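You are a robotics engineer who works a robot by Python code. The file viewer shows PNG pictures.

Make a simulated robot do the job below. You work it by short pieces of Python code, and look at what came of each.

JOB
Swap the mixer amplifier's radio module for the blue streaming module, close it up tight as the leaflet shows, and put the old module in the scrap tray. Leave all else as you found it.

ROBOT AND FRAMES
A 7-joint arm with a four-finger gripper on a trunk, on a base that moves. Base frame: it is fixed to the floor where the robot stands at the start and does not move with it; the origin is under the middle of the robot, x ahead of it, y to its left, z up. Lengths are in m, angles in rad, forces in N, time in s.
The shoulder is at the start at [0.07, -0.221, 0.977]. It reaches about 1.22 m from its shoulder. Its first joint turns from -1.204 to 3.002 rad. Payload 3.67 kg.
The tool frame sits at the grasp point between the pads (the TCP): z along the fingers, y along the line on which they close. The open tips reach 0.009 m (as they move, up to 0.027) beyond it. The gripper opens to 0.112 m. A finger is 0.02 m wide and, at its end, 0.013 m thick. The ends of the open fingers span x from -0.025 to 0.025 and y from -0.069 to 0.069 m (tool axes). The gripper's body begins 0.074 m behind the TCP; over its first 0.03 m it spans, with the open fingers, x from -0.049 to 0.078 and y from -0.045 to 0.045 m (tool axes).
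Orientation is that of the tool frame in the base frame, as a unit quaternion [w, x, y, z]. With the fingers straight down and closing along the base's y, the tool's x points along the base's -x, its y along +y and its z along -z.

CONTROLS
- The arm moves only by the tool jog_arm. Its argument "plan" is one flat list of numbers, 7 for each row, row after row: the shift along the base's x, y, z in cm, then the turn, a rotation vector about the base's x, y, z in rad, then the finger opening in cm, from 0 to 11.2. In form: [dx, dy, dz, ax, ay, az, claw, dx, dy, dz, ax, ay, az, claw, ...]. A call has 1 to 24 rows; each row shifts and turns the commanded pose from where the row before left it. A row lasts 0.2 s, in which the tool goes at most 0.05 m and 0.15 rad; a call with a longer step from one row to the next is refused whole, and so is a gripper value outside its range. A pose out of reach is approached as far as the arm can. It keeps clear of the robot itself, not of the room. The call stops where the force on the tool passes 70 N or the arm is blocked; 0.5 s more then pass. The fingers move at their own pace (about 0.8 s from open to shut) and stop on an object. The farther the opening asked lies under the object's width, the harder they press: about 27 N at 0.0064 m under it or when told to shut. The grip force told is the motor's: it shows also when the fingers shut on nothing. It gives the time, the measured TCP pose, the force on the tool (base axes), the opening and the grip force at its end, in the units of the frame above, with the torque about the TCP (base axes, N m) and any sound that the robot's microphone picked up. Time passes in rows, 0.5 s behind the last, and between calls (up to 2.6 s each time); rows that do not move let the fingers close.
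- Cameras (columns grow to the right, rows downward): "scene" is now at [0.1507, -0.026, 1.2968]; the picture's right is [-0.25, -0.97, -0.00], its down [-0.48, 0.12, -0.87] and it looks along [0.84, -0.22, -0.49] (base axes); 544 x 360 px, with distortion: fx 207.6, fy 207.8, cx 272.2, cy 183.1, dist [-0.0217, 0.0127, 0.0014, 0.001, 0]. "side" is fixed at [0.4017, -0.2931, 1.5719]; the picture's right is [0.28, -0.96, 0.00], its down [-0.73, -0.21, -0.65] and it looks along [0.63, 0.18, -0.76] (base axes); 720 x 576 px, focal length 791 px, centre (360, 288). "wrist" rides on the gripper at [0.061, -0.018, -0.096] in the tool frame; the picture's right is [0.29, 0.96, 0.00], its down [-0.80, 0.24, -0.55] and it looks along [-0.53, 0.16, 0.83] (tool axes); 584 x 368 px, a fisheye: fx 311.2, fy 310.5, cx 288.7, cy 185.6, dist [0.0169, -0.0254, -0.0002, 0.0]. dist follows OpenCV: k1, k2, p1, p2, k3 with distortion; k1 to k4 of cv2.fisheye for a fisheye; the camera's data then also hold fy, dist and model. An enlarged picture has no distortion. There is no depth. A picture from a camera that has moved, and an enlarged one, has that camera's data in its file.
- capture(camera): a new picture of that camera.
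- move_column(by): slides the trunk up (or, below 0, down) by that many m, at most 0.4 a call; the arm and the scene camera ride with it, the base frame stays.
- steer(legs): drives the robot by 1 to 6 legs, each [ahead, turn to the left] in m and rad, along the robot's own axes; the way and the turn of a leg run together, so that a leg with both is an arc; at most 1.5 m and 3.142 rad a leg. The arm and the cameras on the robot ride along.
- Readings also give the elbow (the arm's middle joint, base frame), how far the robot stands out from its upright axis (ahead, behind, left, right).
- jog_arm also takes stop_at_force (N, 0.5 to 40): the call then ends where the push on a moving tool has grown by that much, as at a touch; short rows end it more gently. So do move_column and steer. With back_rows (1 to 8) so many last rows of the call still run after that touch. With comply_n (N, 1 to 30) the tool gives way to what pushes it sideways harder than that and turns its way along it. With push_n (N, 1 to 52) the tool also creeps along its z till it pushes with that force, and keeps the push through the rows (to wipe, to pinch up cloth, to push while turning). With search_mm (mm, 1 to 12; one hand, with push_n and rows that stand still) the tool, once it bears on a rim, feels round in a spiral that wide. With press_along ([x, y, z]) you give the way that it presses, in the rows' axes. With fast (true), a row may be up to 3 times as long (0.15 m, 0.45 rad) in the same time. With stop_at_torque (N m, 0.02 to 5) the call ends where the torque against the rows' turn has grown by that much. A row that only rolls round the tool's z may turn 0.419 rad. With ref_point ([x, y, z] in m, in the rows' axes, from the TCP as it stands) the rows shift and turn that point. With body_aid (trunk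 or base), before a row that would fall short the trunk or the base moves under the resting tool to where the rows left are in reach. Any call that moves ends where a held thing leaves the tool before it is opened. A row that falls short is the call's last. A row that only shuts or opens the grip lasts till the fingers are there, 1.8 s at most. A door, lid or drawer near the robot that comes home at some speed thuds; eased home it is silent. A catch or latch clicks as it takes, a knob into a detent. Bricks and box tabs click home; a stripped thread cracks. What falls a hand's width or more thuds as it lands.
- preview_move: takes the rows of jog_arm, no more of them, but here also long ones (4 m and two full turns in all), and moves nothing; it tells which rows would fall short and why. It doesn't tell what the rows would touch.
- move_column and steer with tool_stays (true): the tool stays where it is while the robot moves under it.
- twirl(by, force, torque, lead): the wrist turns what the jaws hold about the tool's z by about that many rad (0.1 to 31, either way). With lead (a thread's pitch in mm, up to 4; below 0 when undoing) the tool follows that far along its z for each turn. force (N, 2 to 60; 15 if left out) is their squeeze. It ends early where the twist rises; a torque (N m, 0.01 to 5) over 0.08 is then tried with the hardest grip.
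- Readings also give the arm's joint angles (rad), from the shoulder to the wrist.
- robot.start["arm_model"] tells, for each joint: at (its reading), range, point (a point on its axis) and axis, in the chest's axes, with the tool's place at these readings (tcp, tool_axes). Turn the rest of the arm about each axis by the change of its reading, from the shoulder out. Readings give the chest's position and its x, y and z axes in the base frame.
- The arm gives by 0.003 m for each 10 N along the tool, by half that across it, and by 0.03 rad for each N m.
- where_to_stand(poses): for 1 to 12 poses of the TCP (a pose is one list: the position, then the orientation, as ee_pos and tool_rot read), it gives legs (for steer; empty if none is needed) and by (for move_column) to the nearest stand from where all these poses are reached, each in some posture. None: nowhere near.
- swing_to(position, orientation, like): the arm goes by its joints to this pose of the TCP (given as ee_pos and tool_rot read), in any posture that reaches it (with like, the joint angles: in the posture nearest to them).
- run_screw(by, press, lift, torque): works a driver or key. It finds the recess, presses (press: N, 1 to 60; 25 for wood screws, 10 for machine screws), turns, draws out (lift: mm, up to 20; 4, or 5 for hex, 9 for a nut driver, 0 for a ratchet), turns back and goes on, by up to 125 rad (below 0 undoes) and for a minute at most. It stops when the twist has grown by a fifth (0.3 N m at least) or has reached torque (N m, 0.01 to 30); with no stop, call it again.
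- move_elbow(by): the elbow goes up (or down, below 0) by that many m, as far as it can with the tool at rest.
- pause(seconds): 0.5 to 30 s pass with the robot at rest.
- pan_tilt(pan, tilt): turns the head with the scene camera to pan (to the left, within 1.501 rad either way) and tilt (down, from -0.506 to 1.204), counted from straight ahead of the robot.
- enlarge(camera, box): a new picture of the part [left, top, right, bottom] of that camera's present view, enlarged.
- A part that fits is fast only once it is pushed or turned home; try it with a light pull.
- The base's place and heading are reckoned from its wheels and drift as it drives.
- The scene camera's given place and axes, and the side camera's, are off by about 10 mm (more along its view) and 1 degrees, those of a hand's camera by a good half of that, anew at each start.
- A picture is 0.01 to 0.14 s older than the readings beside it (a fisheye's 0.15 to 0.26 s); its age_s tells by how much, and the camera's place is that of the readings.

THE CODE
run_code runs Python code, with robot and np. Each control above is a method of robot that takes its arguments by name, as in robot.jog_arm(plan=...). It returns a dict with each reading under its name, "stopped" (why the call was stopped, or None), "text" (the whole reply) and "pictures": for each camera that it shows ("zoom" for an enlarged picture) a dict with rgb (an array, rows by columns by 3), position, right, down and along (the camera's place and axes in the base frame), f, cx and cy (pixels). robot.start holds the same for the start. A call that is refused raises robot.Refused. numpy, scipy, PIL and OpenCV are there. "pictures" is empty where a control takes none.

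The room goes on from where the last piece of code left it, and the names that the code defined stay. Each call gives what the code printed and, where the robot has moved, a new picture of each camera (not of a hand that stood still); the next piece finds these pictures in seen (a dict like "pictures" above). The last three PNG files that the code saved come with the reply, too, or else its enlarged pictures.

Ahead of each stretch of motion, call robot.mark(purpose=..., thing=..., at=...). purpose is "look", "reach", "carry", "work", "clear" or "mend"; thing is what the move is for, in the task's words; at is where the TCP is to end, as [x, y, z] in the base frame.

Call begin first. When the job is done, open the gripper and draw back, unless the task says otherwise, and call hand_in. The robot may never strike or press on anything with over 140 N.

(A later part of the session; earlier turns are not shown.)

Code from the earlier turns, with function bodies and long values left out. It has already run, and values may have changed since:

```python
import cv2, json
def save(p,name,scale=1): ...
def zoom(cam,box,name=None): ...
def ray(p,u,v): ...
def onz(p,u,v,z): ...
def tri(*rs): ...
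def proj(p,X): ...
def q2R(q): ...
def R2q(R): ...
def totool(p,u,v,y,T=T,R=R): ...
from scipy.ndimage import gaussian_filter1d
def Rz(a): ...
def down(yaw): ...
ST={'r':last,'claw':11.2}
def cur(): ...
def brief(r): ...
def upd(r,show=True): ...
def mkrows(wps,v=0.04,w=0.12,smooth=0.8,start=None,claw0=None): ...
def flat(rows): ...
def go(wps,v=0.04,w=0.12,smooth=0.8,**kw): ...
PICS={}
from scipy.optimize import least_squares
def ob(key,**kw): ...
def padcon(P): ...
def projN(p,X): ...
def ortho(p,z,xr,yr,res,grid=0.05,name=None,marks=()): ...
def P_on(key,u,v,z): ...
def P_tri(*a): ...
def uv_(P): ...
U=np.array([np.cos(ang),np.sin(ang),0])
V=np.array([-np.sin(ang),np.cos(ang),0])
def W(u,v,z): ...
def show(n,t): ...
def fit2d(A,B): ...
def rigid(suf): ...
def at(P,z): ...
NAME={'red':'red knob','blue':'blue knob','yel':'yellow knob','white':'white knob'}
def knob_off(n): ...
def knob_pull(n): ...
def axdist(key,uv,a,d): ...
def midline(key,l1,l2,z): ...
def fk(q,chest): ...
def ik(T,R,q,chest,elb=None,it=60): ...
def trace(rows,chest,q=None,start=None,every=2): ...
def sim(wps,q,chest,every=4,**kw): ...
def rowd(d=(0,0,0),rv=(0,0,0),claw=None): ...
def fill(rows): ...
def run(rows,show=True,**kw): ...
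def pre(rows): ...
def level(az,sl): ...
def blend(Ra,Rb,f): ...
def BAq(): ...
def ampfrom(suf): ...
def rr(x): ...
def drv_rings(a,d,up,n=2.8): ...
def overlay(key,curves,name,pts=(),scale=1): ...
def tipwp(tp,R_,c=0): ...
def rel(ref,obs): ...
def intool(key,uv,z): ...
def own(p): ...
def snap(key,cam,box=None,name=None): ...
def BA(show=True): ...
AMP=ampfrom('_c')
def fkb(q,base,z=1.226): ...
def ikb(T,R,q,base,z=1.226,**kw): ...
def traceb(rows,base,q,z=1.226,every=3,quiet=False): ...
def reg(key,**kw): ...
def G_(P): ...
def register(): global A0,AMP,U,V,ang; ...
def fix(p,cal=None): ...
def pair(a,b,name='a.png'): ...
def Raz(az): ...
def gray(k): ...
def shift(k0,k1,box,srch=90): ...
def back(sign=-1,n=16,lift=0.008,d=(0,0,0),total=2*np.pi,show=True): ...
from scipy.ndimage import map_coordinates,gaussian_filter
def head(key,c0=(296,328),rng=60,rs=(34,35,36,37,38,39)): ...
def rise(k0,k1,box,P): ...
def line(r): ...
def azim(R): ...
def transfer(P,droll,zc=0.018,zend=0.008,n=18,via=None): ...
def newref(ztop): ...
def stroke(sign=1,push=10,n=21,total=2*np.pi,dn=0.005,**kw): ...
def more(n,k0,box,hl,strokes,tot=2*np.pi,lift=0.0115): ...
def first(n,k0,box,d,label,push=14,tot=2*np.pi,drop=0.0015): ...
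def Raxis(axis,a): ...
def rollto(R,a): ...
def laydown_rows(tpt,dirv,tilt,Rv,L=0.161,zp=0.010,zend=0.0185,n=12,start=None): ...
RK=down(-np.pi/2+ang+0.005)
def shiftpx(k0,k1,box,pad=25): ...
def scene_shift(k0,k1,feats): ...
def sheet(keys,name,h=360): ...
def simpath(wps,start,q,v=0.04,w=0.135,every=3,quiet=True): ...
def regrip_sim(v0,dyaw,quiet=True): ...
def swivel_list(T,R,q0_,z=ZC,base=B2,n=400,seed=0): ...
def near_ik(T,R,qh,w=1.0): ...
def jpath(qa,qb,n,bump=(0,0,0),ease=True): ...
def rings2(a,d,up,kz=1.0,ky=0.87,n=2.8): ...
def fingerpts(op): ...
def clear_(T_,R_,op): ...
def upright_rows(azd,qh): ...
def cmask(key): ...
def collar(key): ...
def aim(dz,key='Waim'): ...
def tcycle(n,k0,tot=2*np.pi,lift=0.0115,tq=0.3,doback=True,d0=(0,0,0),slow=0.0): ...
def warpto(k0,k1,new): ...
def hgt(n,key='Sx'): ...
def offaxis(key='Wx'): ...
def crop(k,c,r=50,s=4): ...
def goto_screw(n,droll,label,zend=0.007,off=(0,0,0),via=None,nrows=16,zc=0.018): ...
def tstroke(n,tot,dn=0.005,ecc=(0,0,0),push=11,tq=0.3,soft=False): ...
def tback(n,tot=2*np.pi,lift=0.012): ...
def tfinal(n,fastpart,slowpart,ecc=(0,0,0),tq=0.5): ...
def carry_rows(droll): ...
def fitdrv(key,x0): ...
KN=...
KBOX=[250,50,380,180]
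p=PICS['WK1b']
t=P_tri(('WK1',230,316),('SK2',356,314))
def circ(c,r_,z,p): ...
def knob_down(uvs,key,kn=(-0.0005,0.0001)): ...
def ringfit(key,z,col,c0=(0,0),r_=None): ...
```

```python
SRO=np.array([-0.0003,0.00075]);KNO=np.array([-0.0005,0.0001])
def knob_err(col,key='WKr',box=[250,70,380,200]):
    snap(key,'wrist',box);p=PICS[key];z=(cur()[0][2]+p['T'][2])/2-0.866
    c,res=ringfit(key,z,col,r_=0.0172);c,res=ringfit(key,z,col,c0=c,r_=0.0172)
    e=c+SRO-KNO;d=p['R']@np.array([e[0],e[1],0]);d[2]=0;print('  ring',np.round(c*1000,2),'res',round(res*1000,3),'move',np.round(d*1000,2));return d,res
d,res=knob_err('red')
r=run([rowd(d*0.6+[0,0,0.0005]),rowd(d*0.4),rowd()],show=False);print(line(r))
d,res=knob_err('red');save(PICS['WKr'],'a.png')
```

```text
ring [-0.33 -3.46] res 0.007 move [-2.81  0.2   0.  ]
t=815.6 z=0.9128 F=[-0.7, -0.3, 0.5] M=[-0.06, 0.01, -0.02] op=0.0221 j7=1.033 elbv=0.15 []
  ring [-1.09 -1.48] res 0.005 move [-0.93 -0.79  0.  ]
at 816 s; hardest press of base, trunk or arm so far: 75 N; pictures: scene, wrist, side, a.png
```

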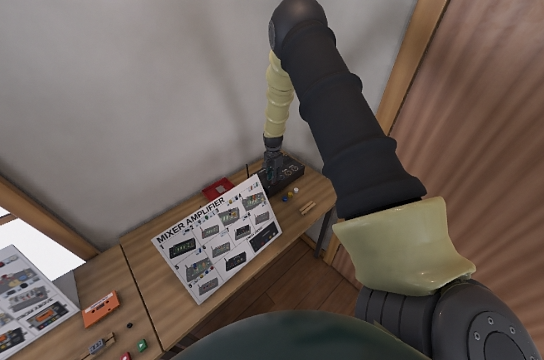

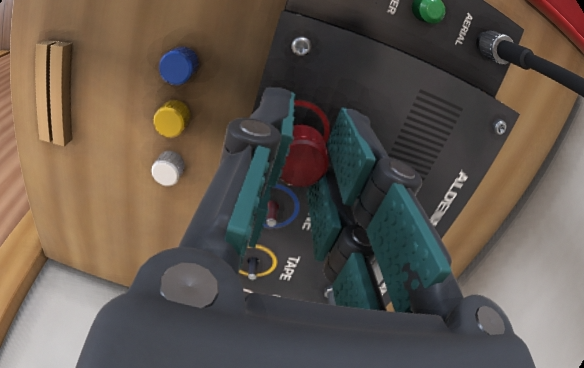

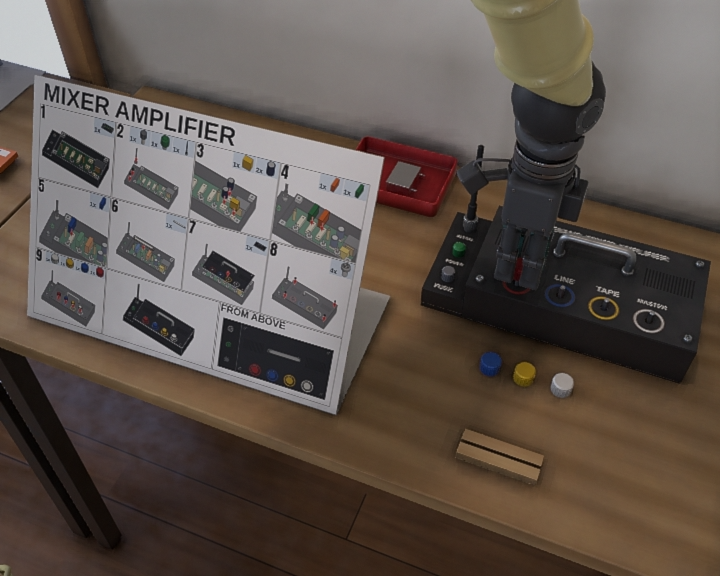

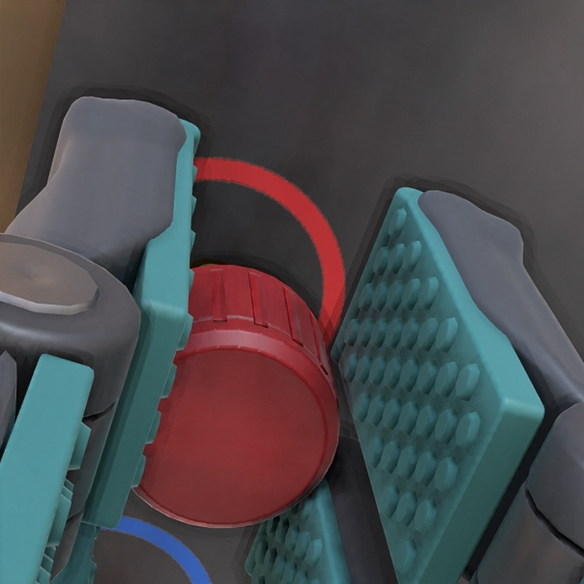

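```python
robot.mark(purpose='work',thing='red knob',at=list(at(cur()[0],0.8965)))
r=run([rowd(d+[0,0,-0.0005])]+[rowd([0,0,-0.002])]*12,stop_at_force=22)
d,res=knob_err('red');save(PICS['WKr'],'a.png');snap('SK3','side',[480,240,560,304],'b.png')
```

```text
clock=819.0 | ee_pos=[1.0358, -0.3067, 0.8981] | tool_rot=[-0.001, 0.747, 0.665, -0.002] | wrist_force=[-1.5, 4.5, 3.7] | torque=[-0.05, -0.08, 0.0] | opening=0.0221 | grasp_force=26.7 | joint angles=[2.053, 0.279, -0.185, 1.552, 0.072, -0.483, 1.026] | elbow=[0.8331, -0.1492, 1.5292] | stopped=stopped in row 13: the force on the tool changed by as much as was asked; the commanded pose now lies on the row's line, as far along as the tool got
   >> ["joints allow a turn about the tool's z of: [2.618, -4.887]", 'heard: snap', 'hardest press of base, trunk or arm so far: 75 N', 'stops so far: 2', "stopped in row 13: the force on the tool changed by as much as was asked; the commanded pose now lies on the row's line, as far along as the tool got"]
  ring [-0.75 -1.99] res 0.423 move [-1.4  -0.39  0.  ]
at 819 s; hardest press of base, trunk or arm so far: 75 N; pictures: scene, wrist, side, a.png, b.png
```

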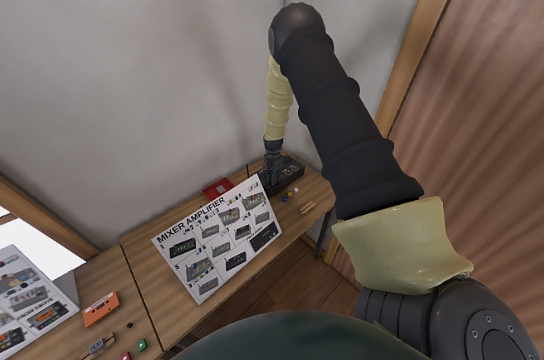

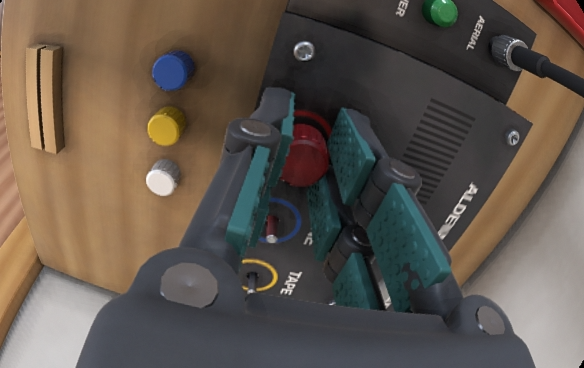

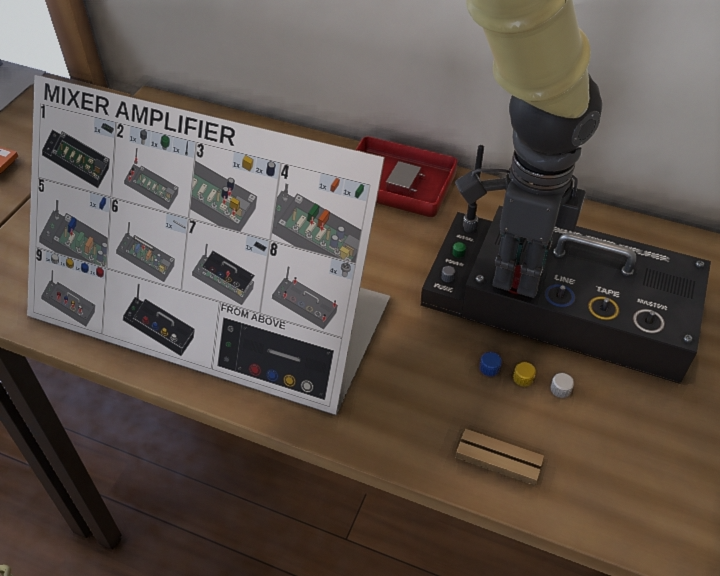

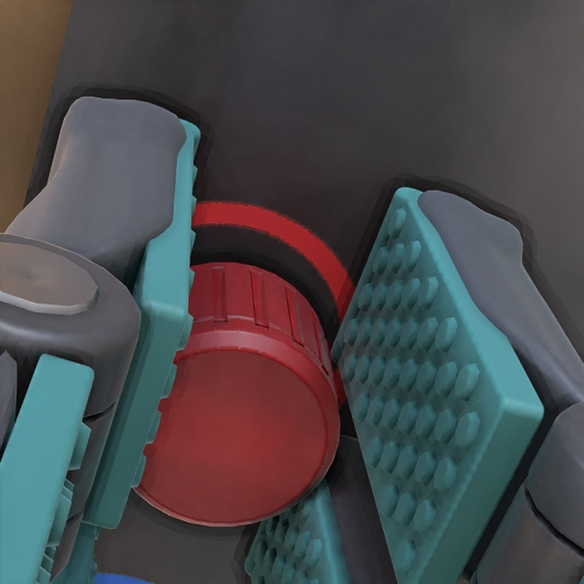

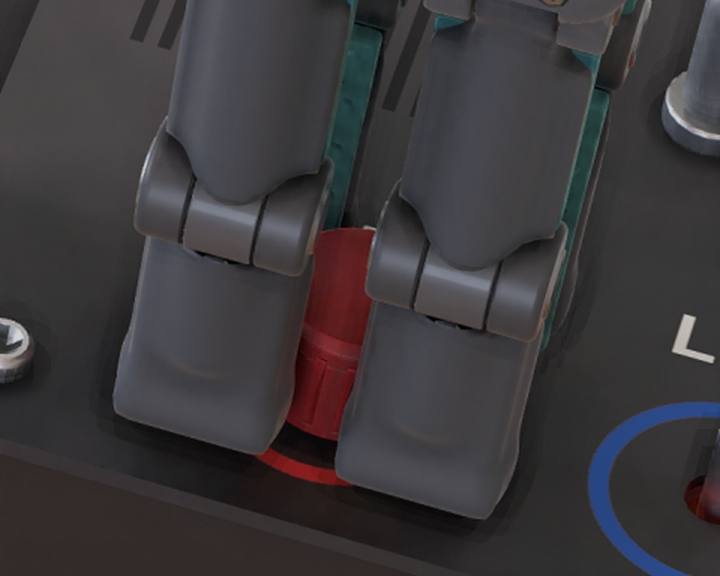

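```python
def knob_top(key,col,z,c0=(0,0)):
    """centre of the knob's top face in the tool frame, from its far outline"""
    p=PICS[key];im=gaussian_filter(p['rgb'].astype(float),(0.8,0.8,0));s_=im.sum(-1)+20
    g={'red':(im[...,0]-im[...,1])/s_,'blue':(im[...,2]-im[...,0])/s_,'yel':(im[...,0]+im[...,1]-2*im[...,2])/s_,'white':(im[...,2]-im[...,0])/s_}[col]
    c=np.array(c0,float)
    for it in range(3):
        pts=[]
        for a in np.radians(np.arange(115,290,5)):
            rr=np.arange(0.004,0.02,0.00005);X=np.stack([c[0]+rr*np.cos(a),c[1]+rr*np.sin(a),z+0*rr],1)
            uv=projN(p,X@p['R'].T+p['T']);v=map_coordinates(g,[uv[:,1],uv[:,0]],order=1);pts.append(X[np.gradient(gaussian_filter1d(v,3)).argmin(),:2])
        pts=np.array(pts);s=least_squares(lambda x:np.linalg.norm(pts-x[:2],axis=1)-x[2],[c[0],c[1],0.011],loss='soft_l1',f_scale=0.0001,x_scale=0.001);c=s.x[:2]
    return s.x,np.median(np.abs(s.fun))
print('red test',knob_top('WK0','red',0.0417+0.001))
def knob_check_release(name):
    f=ST['r']['wrist_force'][2];z0=cur()[0][2]
    r=run([rowd([0,0,0.00045*max(f,0)+0.002]),rowd(),rowd()],show=False);print('  pull',line(r))
    assert r['ee_pos'][2]-z0<0.0025
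    T,R=cur();robot.mark(purpose='clear',thing=name,at=list(T+[0,0,0.04]))
    return [rowd([0,0,-0.001],claw=3.4),rowd([0,0,0.008])]
def to_knob(col,lead):
    T,R=cur();S=T+[0,0,0.007];tgt=at(KN[col]+0.001*U+0.0025*V,0.860)
    rows=lead+mkrows([(S+[0,0,0.035],RK,3.6),(at(tgt,0.935)+0.005*U,RK,3.6),(at(tgt,0.89),RK,3.6),(tgt,RK,3.6)],v=0.04,start=(S,R),claw0=3.4)
    T_=T.copy()
    for rw in rows:
        T_=T_+np.array(rw[:3])/100;u_=uv_(T_)
        assert not(-0.045<u_[0]<0.0 and u_[2]<0.90),u_
    r=run(rows[:2],show=False)
    robot.mark(purpose='reach',thing=NAME[col],at=list(KN[col]))
    r=run(rows[2:],show=False);print(line(r))
    snap('WK0','wrist',KBOX);return r
lead=knob_check_release('red knob');to_knob('blue',lead)
print(knob_top('WK0','blue',cur()[0][2]-0.8185));save(PICS['WK0'],'a.png')
snap('SK4','side',[490,250,590,330]);warpto('S5','SK4','wS5');pair('wS5','SK4','b.png')
```

```text
red test (array([0.0034, 0.0036, 0.0119]), np.float64(3.849753438684746e-05))
  pull t=819.6 z=0.8981 F=[2.1, 3.8, -4.4] M=[-0.07, -0.16, 0.01] op=0.0221 j7=1.025 elbv=0.14 []
t=822.2 z=0.8626 F=[0.1, -0.5, 0.3] M=[-0.01, 0.0, 0.02] op=0.036 j7=0.96 elbv=0.11 []
(array([0.0042, 0.0031, 0.0118]), np.float64(7.916738671125828e-05))
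at 822 s; hardest press of base, trunk or arm so far: 75 N; pictures: scene, wrist, side, a.png, b.png
```

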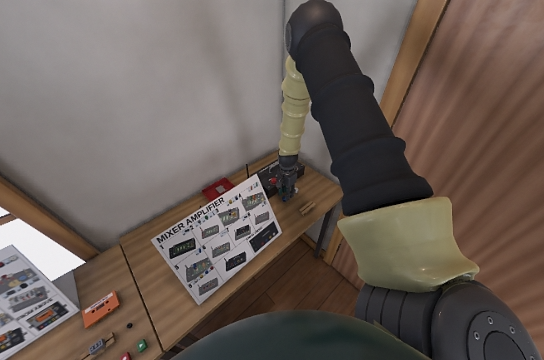

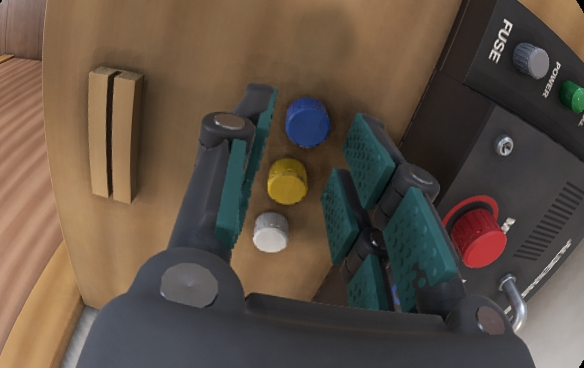

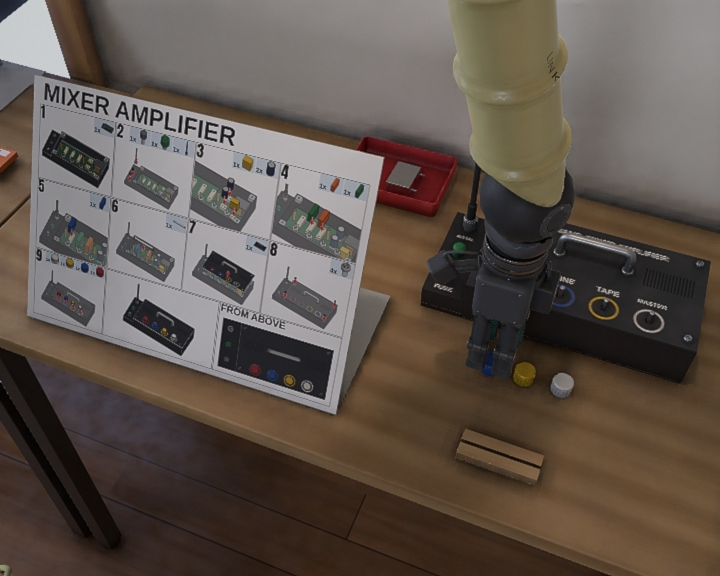

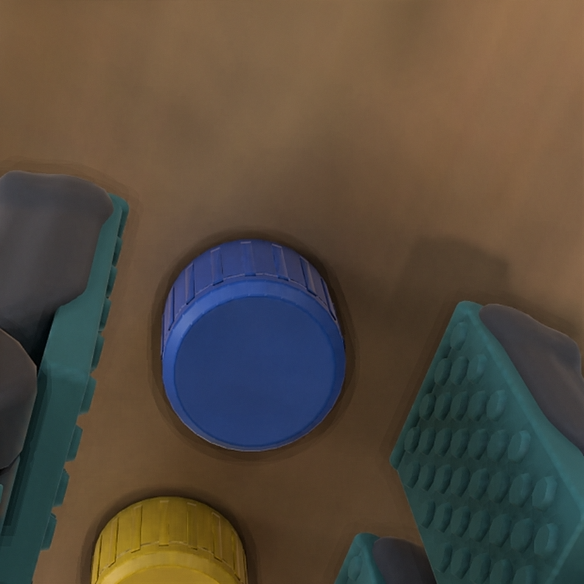

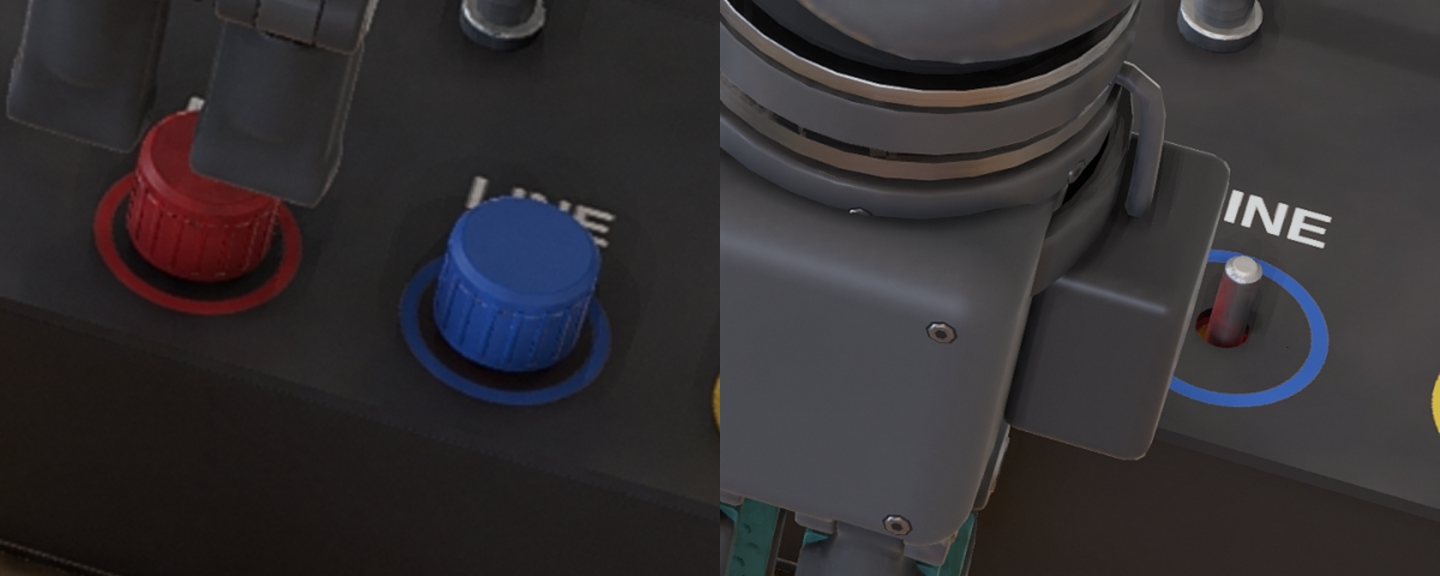

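```python
def pick_carry(col):
    T,R=cur();o,res=knob_top('WK0',col,T[2]-0.8185);print('  knob',np.round(o*1000,1),res);assert res<0.0003 and abs(o[2]-0.0118)<0.0008 and np.linalg.norm(o[:2])<0.008
    d=R@np.array([o[0],o[1]-0.0003,0]);d[2]=0;dz=0.830-T[2]
    r=run([rowd(d+[0,0,dz*0.4]),rowd([0,0,dz*0.45],claw=3.2),rowd([0,0,dz*0.15]),rowd(claw=0),rowd()],show=False);print(line(r))
    assert 0.019<r['opening']<0.025
    T,R=cur();tgt=at(AMP[col]+0.001*U+0.0015*V,T[2]+0.0865)
    robot.mark(purpose='carry',thing=NAME[col],at=list(at(tgt,0.897)))
    rows=mkrows([(T+[0,0,0.08],RK,0),(at(tgt,0.95)-0.04*U,RK,0),(at(tgt,0.945),RK,0),(tgt,RK,0)],v=0.036,smooth=0.6)
    T_=T.copy()
    for rw in rows:
        T_=T_+np.array(rw[:3])/100;u_=uv_(T_)
        assert not(u_[0]>-0.045 and u_[2]<0.91),u_
    r=run(rows+[rowd()],show=False);print(line(r))
    return knob_err(col)
d,res=pick_carry('blue');save(PICS['WKr'],'a.png')
snap('SK4','side',[490,250,590,330]);pair('wS5','SK4','b.png')
```

```text
knob [ 4.2  3.1 11.8] 7.916738671125828e-05
t=823.9 z=0.8299 F=[-0.2, -0.2, 0.3] M=[0.0, -0.01, 0.0] op=0.0233 j7=0.962 elbv=0.11 []
t=826.1 z=0.9164 F=[-0.9, -0.3, -0.1] M=[0.01, 0.02, -0.01] op=0.0233 j7=0.976 elbv=0.11 []
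  ring [-1.27  0.59] res 0.005 move [ 1.1  -1.21  0.  ]
at 826 s; hardest press of base, trunk or arm so far: 75 N; pictures: scene, wrist, side, a.png, b.png
```

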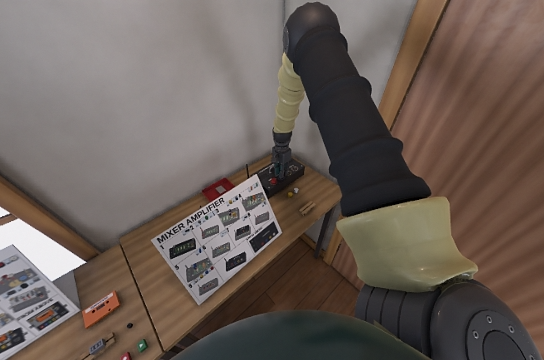

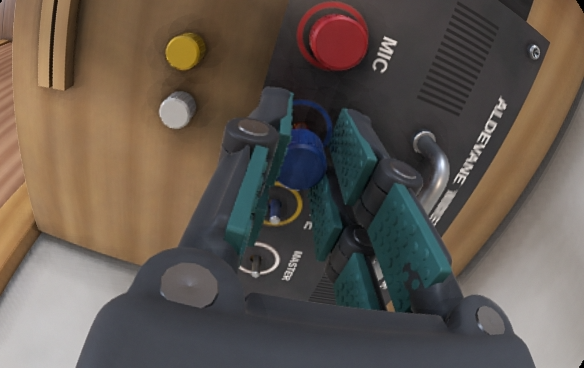

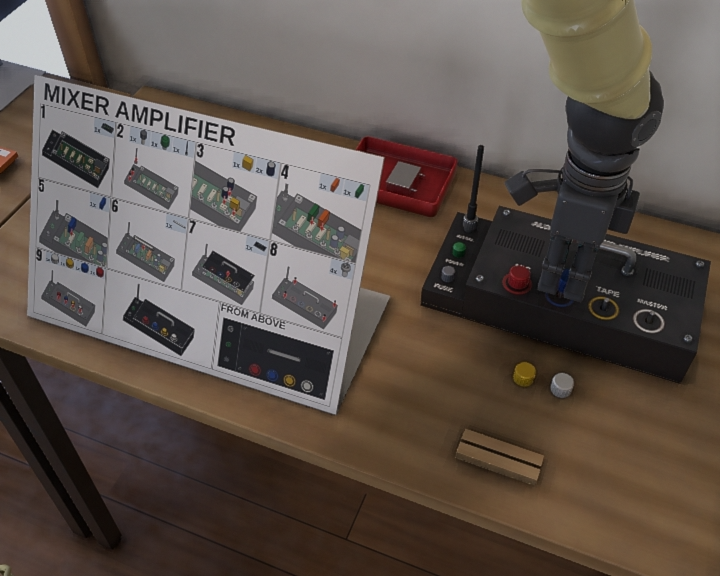

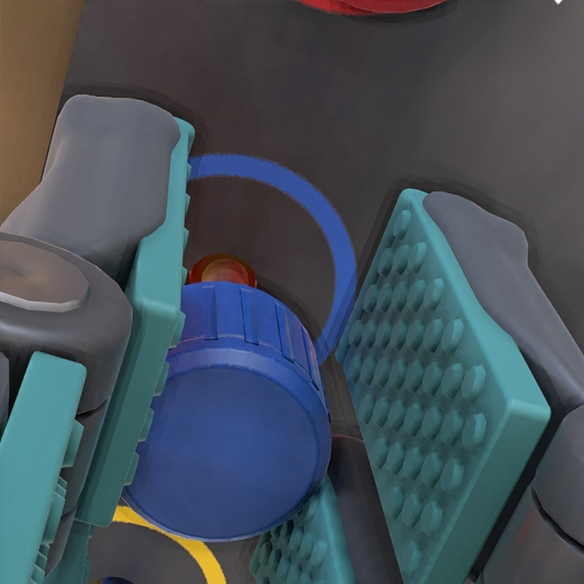

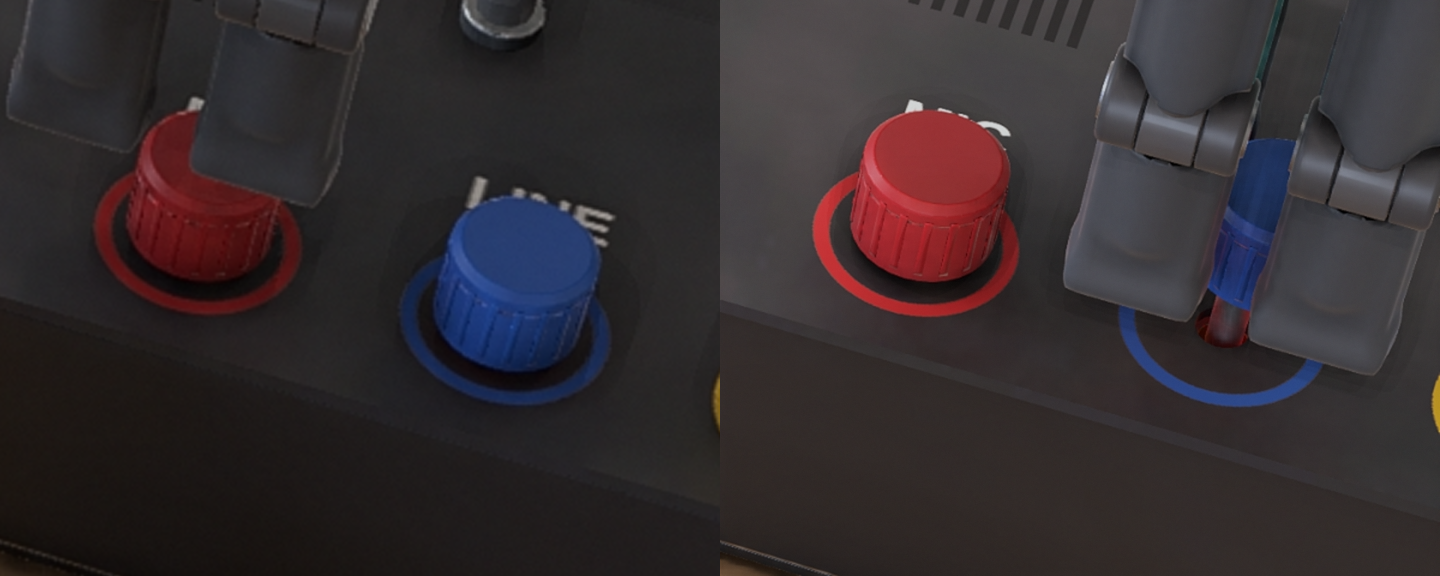

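```python
def inhand(key,col):
    p=PICS[key];im=gaussian_filter(p['rgb'].astype(float),(0.8,0.8,0));s_=im.sum(-1)+20
    g={'red':(im[...,0]-im[...,1])/s_,'blue':(im[...,2]-im[...,0])/s_,'yel':(im[...,0]+im[...,1]-2*im[...,2])/s_,'white':s_/600}[col]
    c=np.zeros(2);z=0.0125
    for it in range(3):
        pts=[]
        for a in np.radians(np.arange(105,215,4)):
            rr=np.arange(0.008,0.0155,0.00005);X=np.stack([c[0]+rr*np.cos(a),c[1]+rr*np.sin(a),z+0*rr],1)
            uv=projN(p,X@p['R'].T+p['T']);v=map_coordinates(g,[uv[:,1],uv[:,0]],order=1);pts.append(X[np.gradient(gaussian_filter1d(v,3)).argmin(),:2])
        pts=np.array(pts);s=least_squares(lambda x:np.linalg.norm(pts-x,axis=1)-0.0115,c,loss='soft_l1',f_scale=0.00005,x_scale=0.001);c=s.x
    return c,np.median(np.abs(s.fun))
cr=inhand('WK2','red');cb=inhand('WKr','blue');print(cr,cb,(intool('WKr',(217,282),0.0305)-intool('WK2',(225,265),0.0305))*1000)
KN0=np.array([-0.0005,0.0001]);KNO=KN0+cb[0]-cr[0];print(KNO);assert np.linalg.norm(KNO-np.array([-0.0027,0]))<0.001
d,res=knob_err('blue')
robot.mark(purpose='work',thing='blue knob',at=list(at(cur()[0],0.897)))
r=run([rowd(d+[0,0,-0.0015]),rowd([0,0,-0.001])]+[rowd([0,0,-0.002])]*14,stop_at_force=22)
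snap('WKs','wrist',[250,70,380,200],'a.png')
```

```text
(array([-0.0007, -0.0003]), np.float64(8.558752354013814e-05)) (array([-0.003 , -0.0004]), np.float64(7.856252111280299e-05)) [-2.1513 -0.2333 -0.    ]
[-0.0028  0.0001]
  ring [-1.28  0.58] res 0.004 move [1.41 1.1  0.  ]
clock=830.1 | ee_pos=[1.0302, -0.3578, 0.8963] | tool_rot=[0.004, 0.747, 0.665, -0.005] | wrist_force=[-3.1, -0.8, 4.5] | torque=[-0.02, 0.08, 0.0] | opening=0.0221 | grasp_force=26.5 | joint angles=[2.026, 0.332, -0.208, 1.473, 0.068, -0.522, 0.977] | elbow=[0.8242, -0.1764, 1.5114] | stopped=stopped in row 16: the force on the tool changed by as much as was asked; the commanded pose now lies on the row's line, as far along as the tool got
   >> ["joints allow a turn about the tool's z of: [2.618, -4.712]", 'heard: snap', 'hardest press of base, trunk or arm so far: 75 N', 'stops so far: 2', "stopped in row 16: the force on the tool changed by as much as was asked; the commanded pose now lies on the row's line, as far along as the tool got"]
at 830 s; hardest press of base, trunk or arm so far: 75 N; pictures: scene, wrist, side, a.png
```

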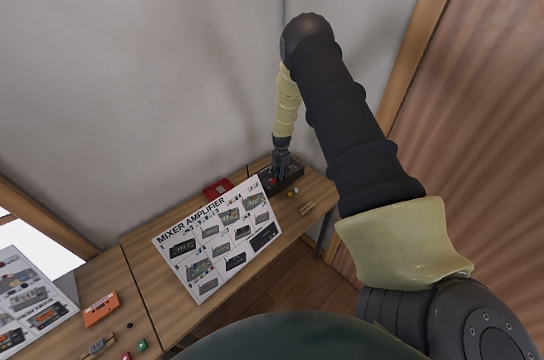

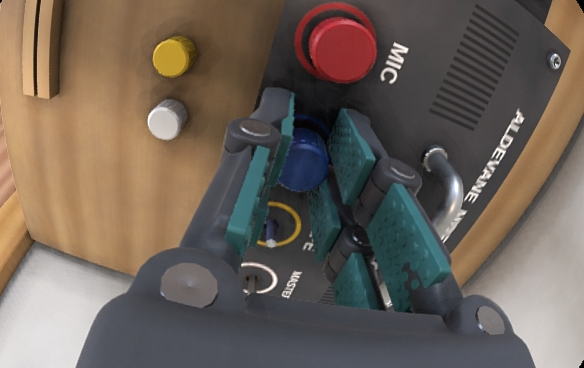

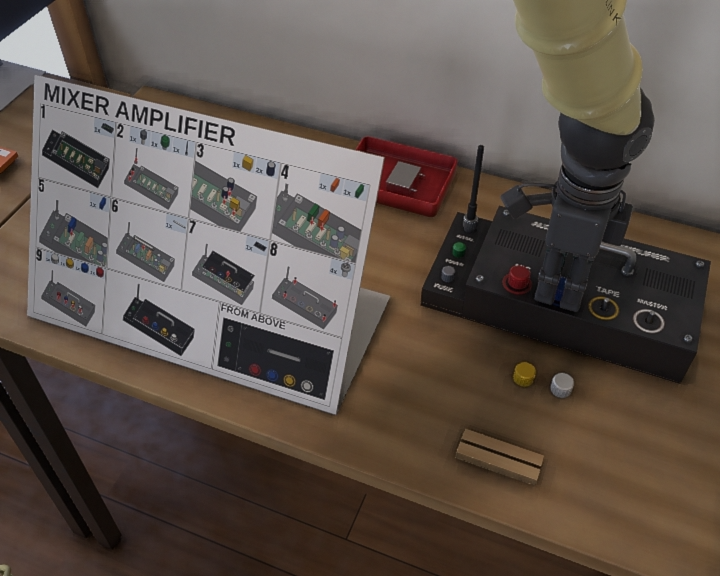

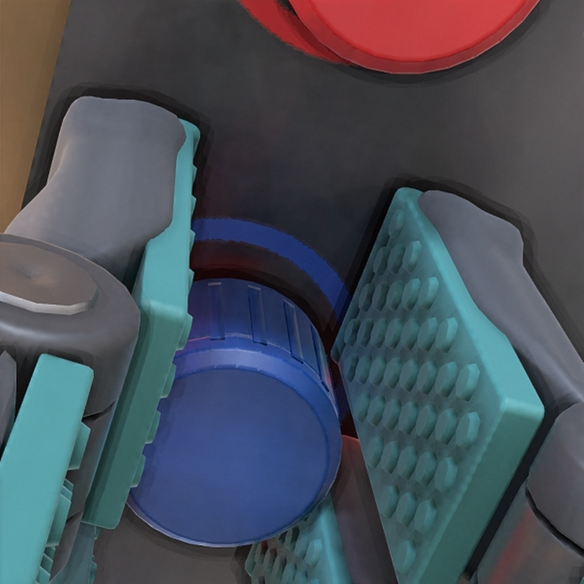

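```python
T,R=cur();robot.mark(purpose='work',thing='blue knob',at=list(T))
lead=knob_check_release('blue knob'); r=to_knob('yel',lead)
snap('SKy','side',[150,150,570,486],'a.png');save(PICS['WK0']['rgb'],'b.png') if False else None
from PIL import Image
Image.fromarray(PICS['WK0']['rgb']).save('b.png')
print(knob_top('WK0','yel',cur()[0][2]-0.8185))
```

```text
pull t=830.7 z=0.8963 F=[-1.9, -4.4, -3.8] M=[-0.09, 0.04, 0.0] op=0.0221 j7=0.974 elbv=0.11 []
t=833.2 z=0.865 F=[-0.1, -0.9, 0.0] M=[0.0, -0.01, 0.01] op=0.0355 j7=0.916 elbv=0.09 []
(array([ 0.0005, -0.0008,  0.0151]), np.float64(0.00043723083641578585))
at 833 s; hardest press of base, trunk or arm so far: 75 N; pictures: scene, wrist, side, a.png, b.png
```

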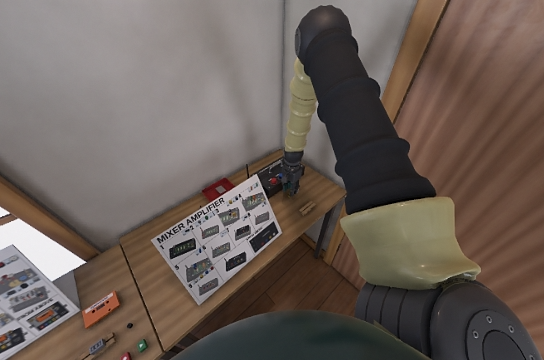

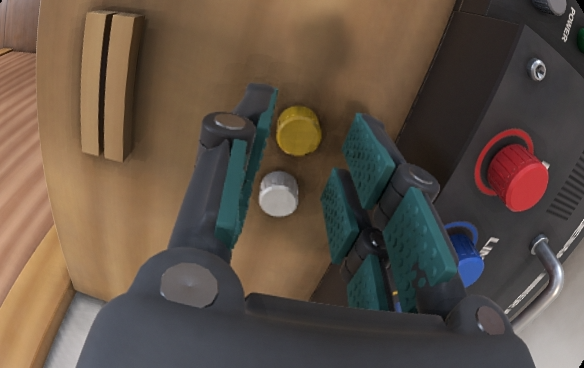

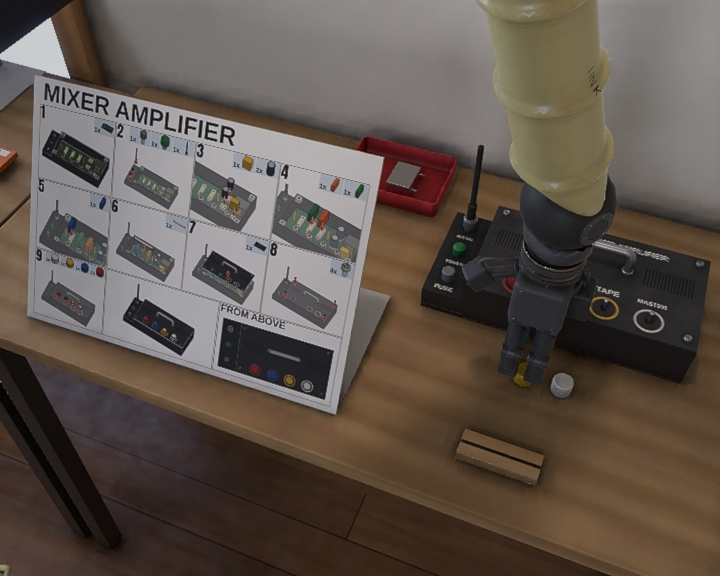

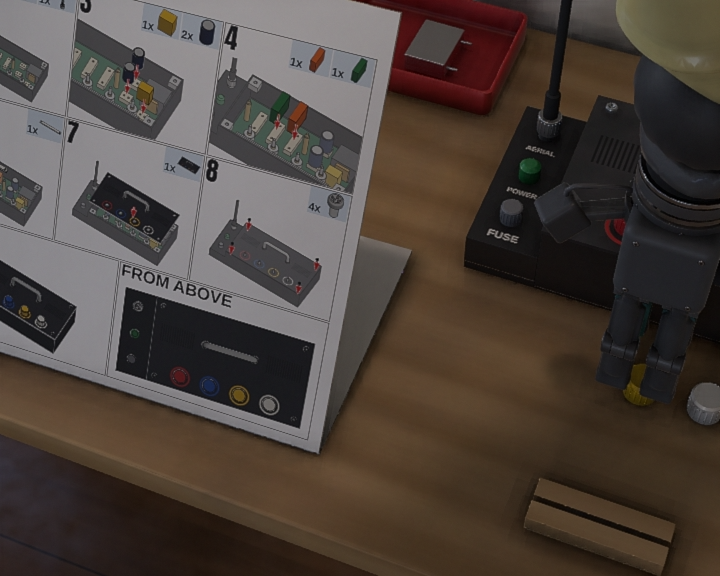

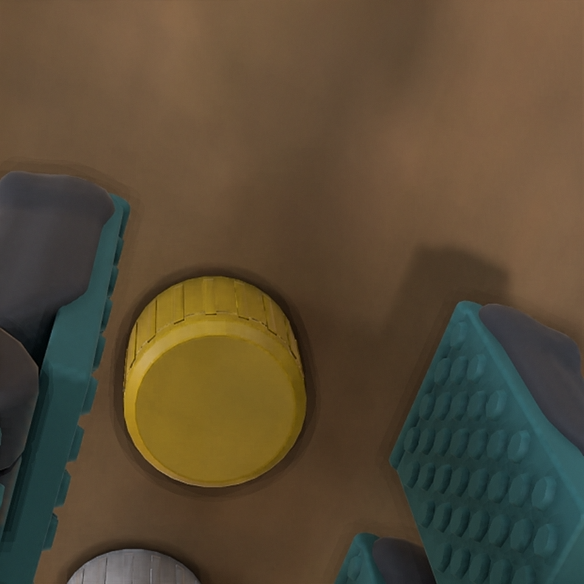

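```python
p=PICS['WK0'];T,R=cur();print(T,p['T'],uv_(T),p['f'],p['cx'],p['cy'],p.get('age_s'))
im=gaussian_filter(p['rgb'].astype(float),(0.8,0.8,0));s_=im.sum(-1)+20
g=(im[...,0]+im[...,1]-2*im[...,2])/s_
z=T[2]-0.8185
vis=p['rgb'].copy();c=np.zeros(2)
pts=[]
for a in np.radians(np.arange(115,290,5)):
    rr=np.arange(0.004,0.02,0.00005);X=np.stack([c[0]+rr*np.cos(a),c[1]+rr*np.sin(a),z+0*rr],1)
    uv=projN(p,X@p['R'].T+p['T']);v=map_coordinates(g,[uv[:,1],uv[:,0]],order=1);i=np.gradient(gaussian_filter1d(v,3)).argmin()
    cv2.circle(vis,tuple(np.int32(uv[i])),2,(255,0,0),-1);pts.append(X[i,:2])
uv=projN(p,np.array([[0,0,z]])@p['R'].T+p['T']);cv2.circle(vis,tuple(np.int32(uv[0])),3,(0,255,0),-1)
Image.fromarray(vis).save('a.png')
Image.fromarray(np.uint8(np.clip(g*255,0,255))).save('b.png')
```

```text
[ 0.9468 -0.3328  0.865 ] [ 0.9478 -0.3351  0.8634] [-0.0692 -0.0251  0.865 ] 1263.0 172.2 606.4 0.218
at 833 s; hardest press of base, trunk or arm so far: 75 N; pictures: a.png, b.png
```

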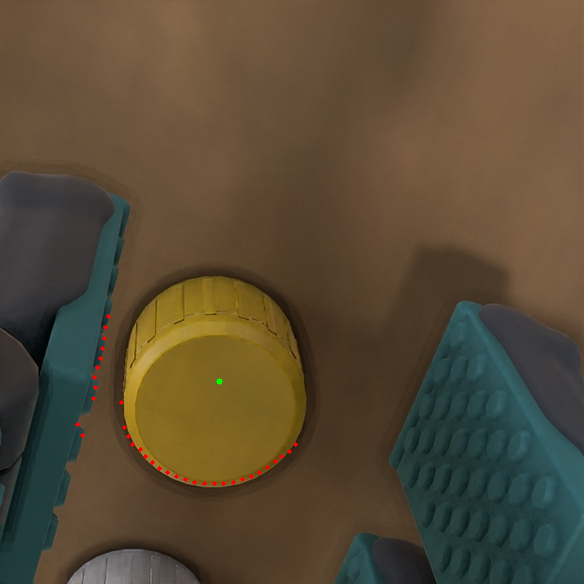

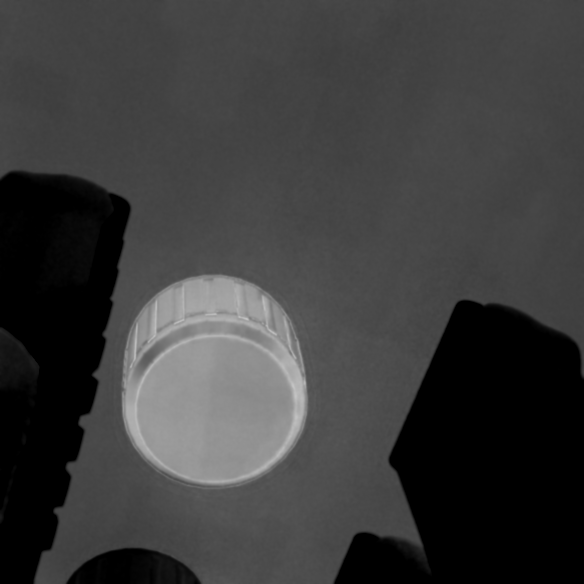

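```python
def chan(im,col):
    s_=im.sum(-1)+20
    if col=='red': return (im[...,0]-im[...,1])/s_
    if col=='blue': return (im[...,2]-im[...,0])/s_
    if col=='yel': return np.maximum((im[...,0]+im[...,1]-2*im[...,2])/s_,0.33)
    if col=='white': return np.minimum((im[...,2]-im[...,0])/s_,0.02)
def knob_top(key,col,z,c0=(0,0),draw=None):
    p=PICS[key];im=gaussian_filter(p['rgb'].astype(float),(0.8,0.8,0));g=chan(im,col)
    c=np.array(c0,float)
    for it in range(4):
        pts=[];uvs=[]
        for a in np.radians(np.arange(115,290,5)):
            rr=np.arange(0.004,0.02,0.00005) if it<2 else np.arange(0.009,0.0145,0.00005)
            X=np.stack([c[0]+rr*np.cos(a),c[1]+rr*np.sin(a),z+0*rr],1)
            uv=projN(p,X@p['R'].T+p['T']);v=map_coordinates(g,[uv[:,1],uv[:,0]],order=1);i=np.gradient(gaussian_filter1d(v,3)).argmin();pts.append(X[i,:2]);uvs.append(uv[i])
        pts=np.array(pts);s=least_squares(lambda x:np.linalg.norm(pts-x[:2],axis=1)-x[2],[c[0],c[1],0.011],loss='soft_l1',f_scale=0.0001,x_scale=0.001);c=s.x[:2]
    if draw:
        vis=p['rgb'].copy()
        for q in uvs: cv2.circle(vis,tuple(np.int32(q)),2,(255,0,0),-1)
        Image.fromarray(vis).save(draw)
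    return s.x,np.median(np.abs(s.fun))
print(knob_top('WK0','yel',T[2]-0.8185,draw='a.png'))
print(knob_top('WK0','yel',p['T'][2]-0.8185))
```

```text
(array([-0.0029,  0.0003,  0.012 ]), np.float64(4.2504502613590137e-05))
(array([-0.0022,  0.    ,  0.0119]), np.float64(3.977072853107201e-05))
at 833 s; hardest press of base, trunk or arm so far: 75 N; pictures: a.png
```

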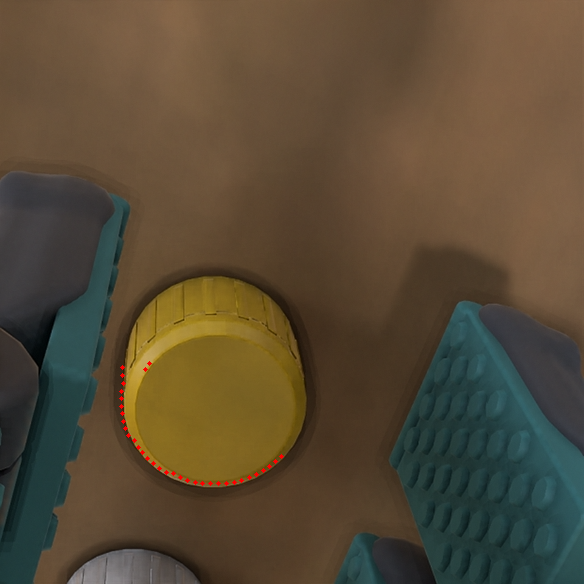

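```python
d,res=pick_carry('yel')
ih=inhand('WKr','yel');print(ih,cr)
Image.fromarray(PICS['WKr']['rgb']).save('a.png')
snap('SK5','side',[470,220,710,412],'b.png')
```

```text
knob [-2.9  0.3 12. ] 4.2504502613590137e-05
t=835.2 z=0.8271 F=[-0.4, 0.8, 1.9] M=[0.01, 0.02, -0.01] op=0.0215 j7=0.908 elbv=0.08 []
t=837.4 z=0.9128 F=[-0.8, 0.0, 0.9] M=[-0.04, -0.03, 0.0] op=0.0215 j7=0.922 elbv=0.09 []
  ring [-0.49  0.62] res 0.015 move [1.53 1.89 0.  ]
(array([-0.0009,  0.0004]), np.float64(3.524913286686703e-05)) (array([-0.0007, -0.0003]), np.float64(8.558752354013814e-05))
at 837 s; hardest press of base, trunk or arm so far: 75 N; pictures: scene, wrist, side, a.png, b.png
```

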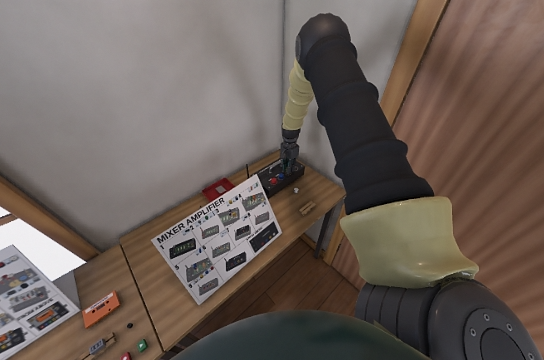

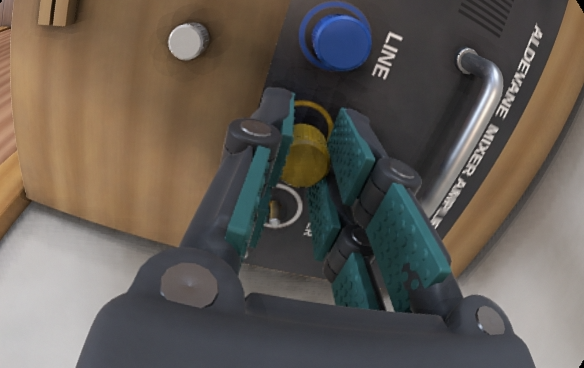

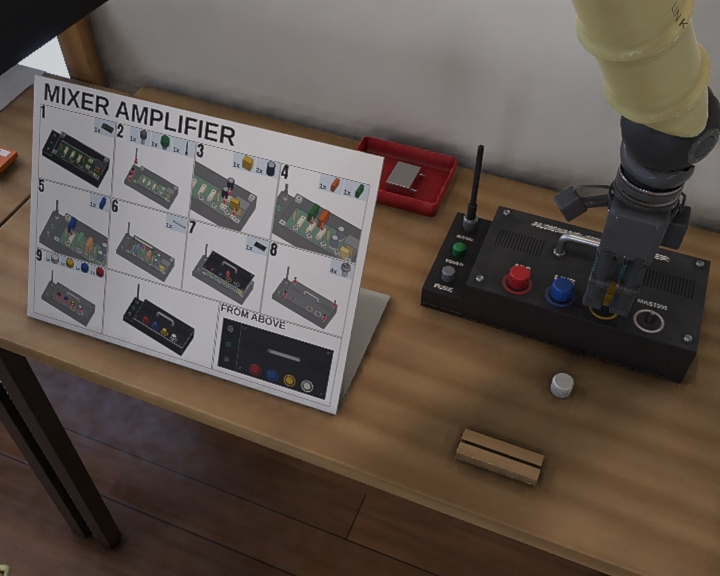

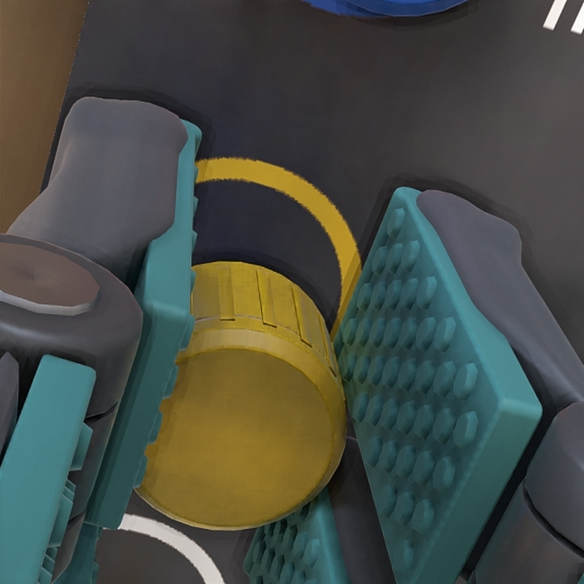

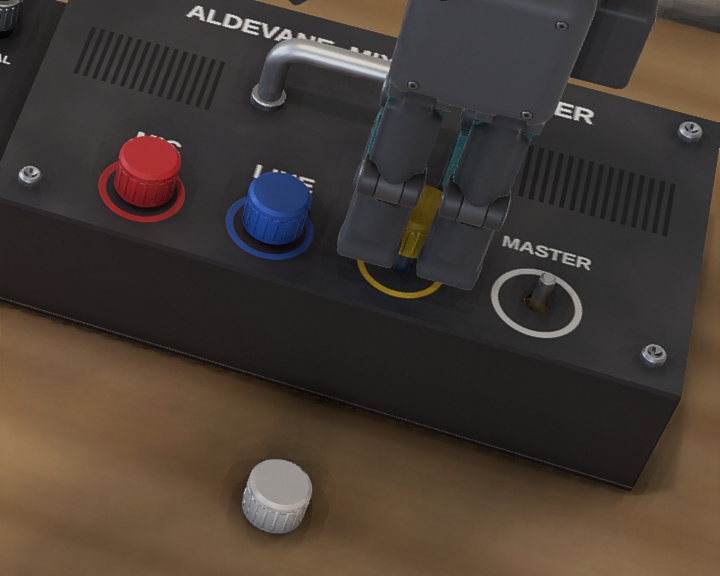

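```python
def inhand(key,col,draw=None,a0=105,a1=215):
    p=PICS[key];im=gaussian_filter(p['rgb'].astype(float),(0.8,0.8,0));s_=im.sum(-1)+20
    g={'red':(im[...,0]-im[...,1])/s_,'blue':(im[...,2]-im[...,0])/s_,'yel':(im[...,0]+im[...,1]-2*im[...,2])/s_,'white':s_/600}[col]
    c=np.zeros(2);z=0.0125
    for it in range(3):
        pts=[];uvs=[]
        for a in np.radians(np.arange(a0,a1,4)):
            rr=np.arange(0.008,0.0155,0.00005);X=np.stack([c[0]+rr*np.cos(a),c[1]+rr*np.sin(a),z+0*rr],1)
            uv=projN(p,X@p['R'].T+p['T']);v=map_coordinates(g,[uv[:,1],uv[:,0]],order=1);i=np.gradient(gaussian_filter1d(v,3)).argmin();pts.append(X[i,:2]);uvs.append(uv[i])
        pts=np.array(pts);s=least_squares(lambda x:np.linalg.norm(pts-x,axis=1)-0.0115,c,loss='soft_l1',f_scale=0.00005,x_scale=0.001);c=s.x
    if draw:
        vis=p['rgb'].copy()
        for q in uvs: cv2.circle(vis,tuple(np.int32(q)),2,(255,0,0),-1)
        a=np.linspace(0,2*np.pi,60);X=np.stack([c[0]+0.0115*np.cos(a),c[1]+0.0115*np.sin(a),z+0*a],1)
        for q in projN(p,X@p['R'].T+p['T']): cv2.circle(vis,tuple(np.int32(q)),1,(0,255,0),-1)
        Image.fromarray(vis).save(draw)
    return c,np.median(np.abs(s.fun))
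ih=inhand('WKr','yel','a.png');KNO=KN0+ih[0]-cr[0];print(ih,KNO)
d,res=knob_err('yel');print(PICS['WKr']['T'],cur()[0])
```

```text
(array([-0.0009,  0.0004]), np.float64(3.524913286686703e-05)) [-0.0007  0.0008]
  ring [-0.49  0.61] res 0.022 move [ 0.54 -0.14  0.  ]
[ 1.0211 -0.41    0.9133] [ 1.0217 -0.4109  0.9128]
at 837 s; hardest press of base, trunk or arm so far: 75 N; pictures: a.png
```

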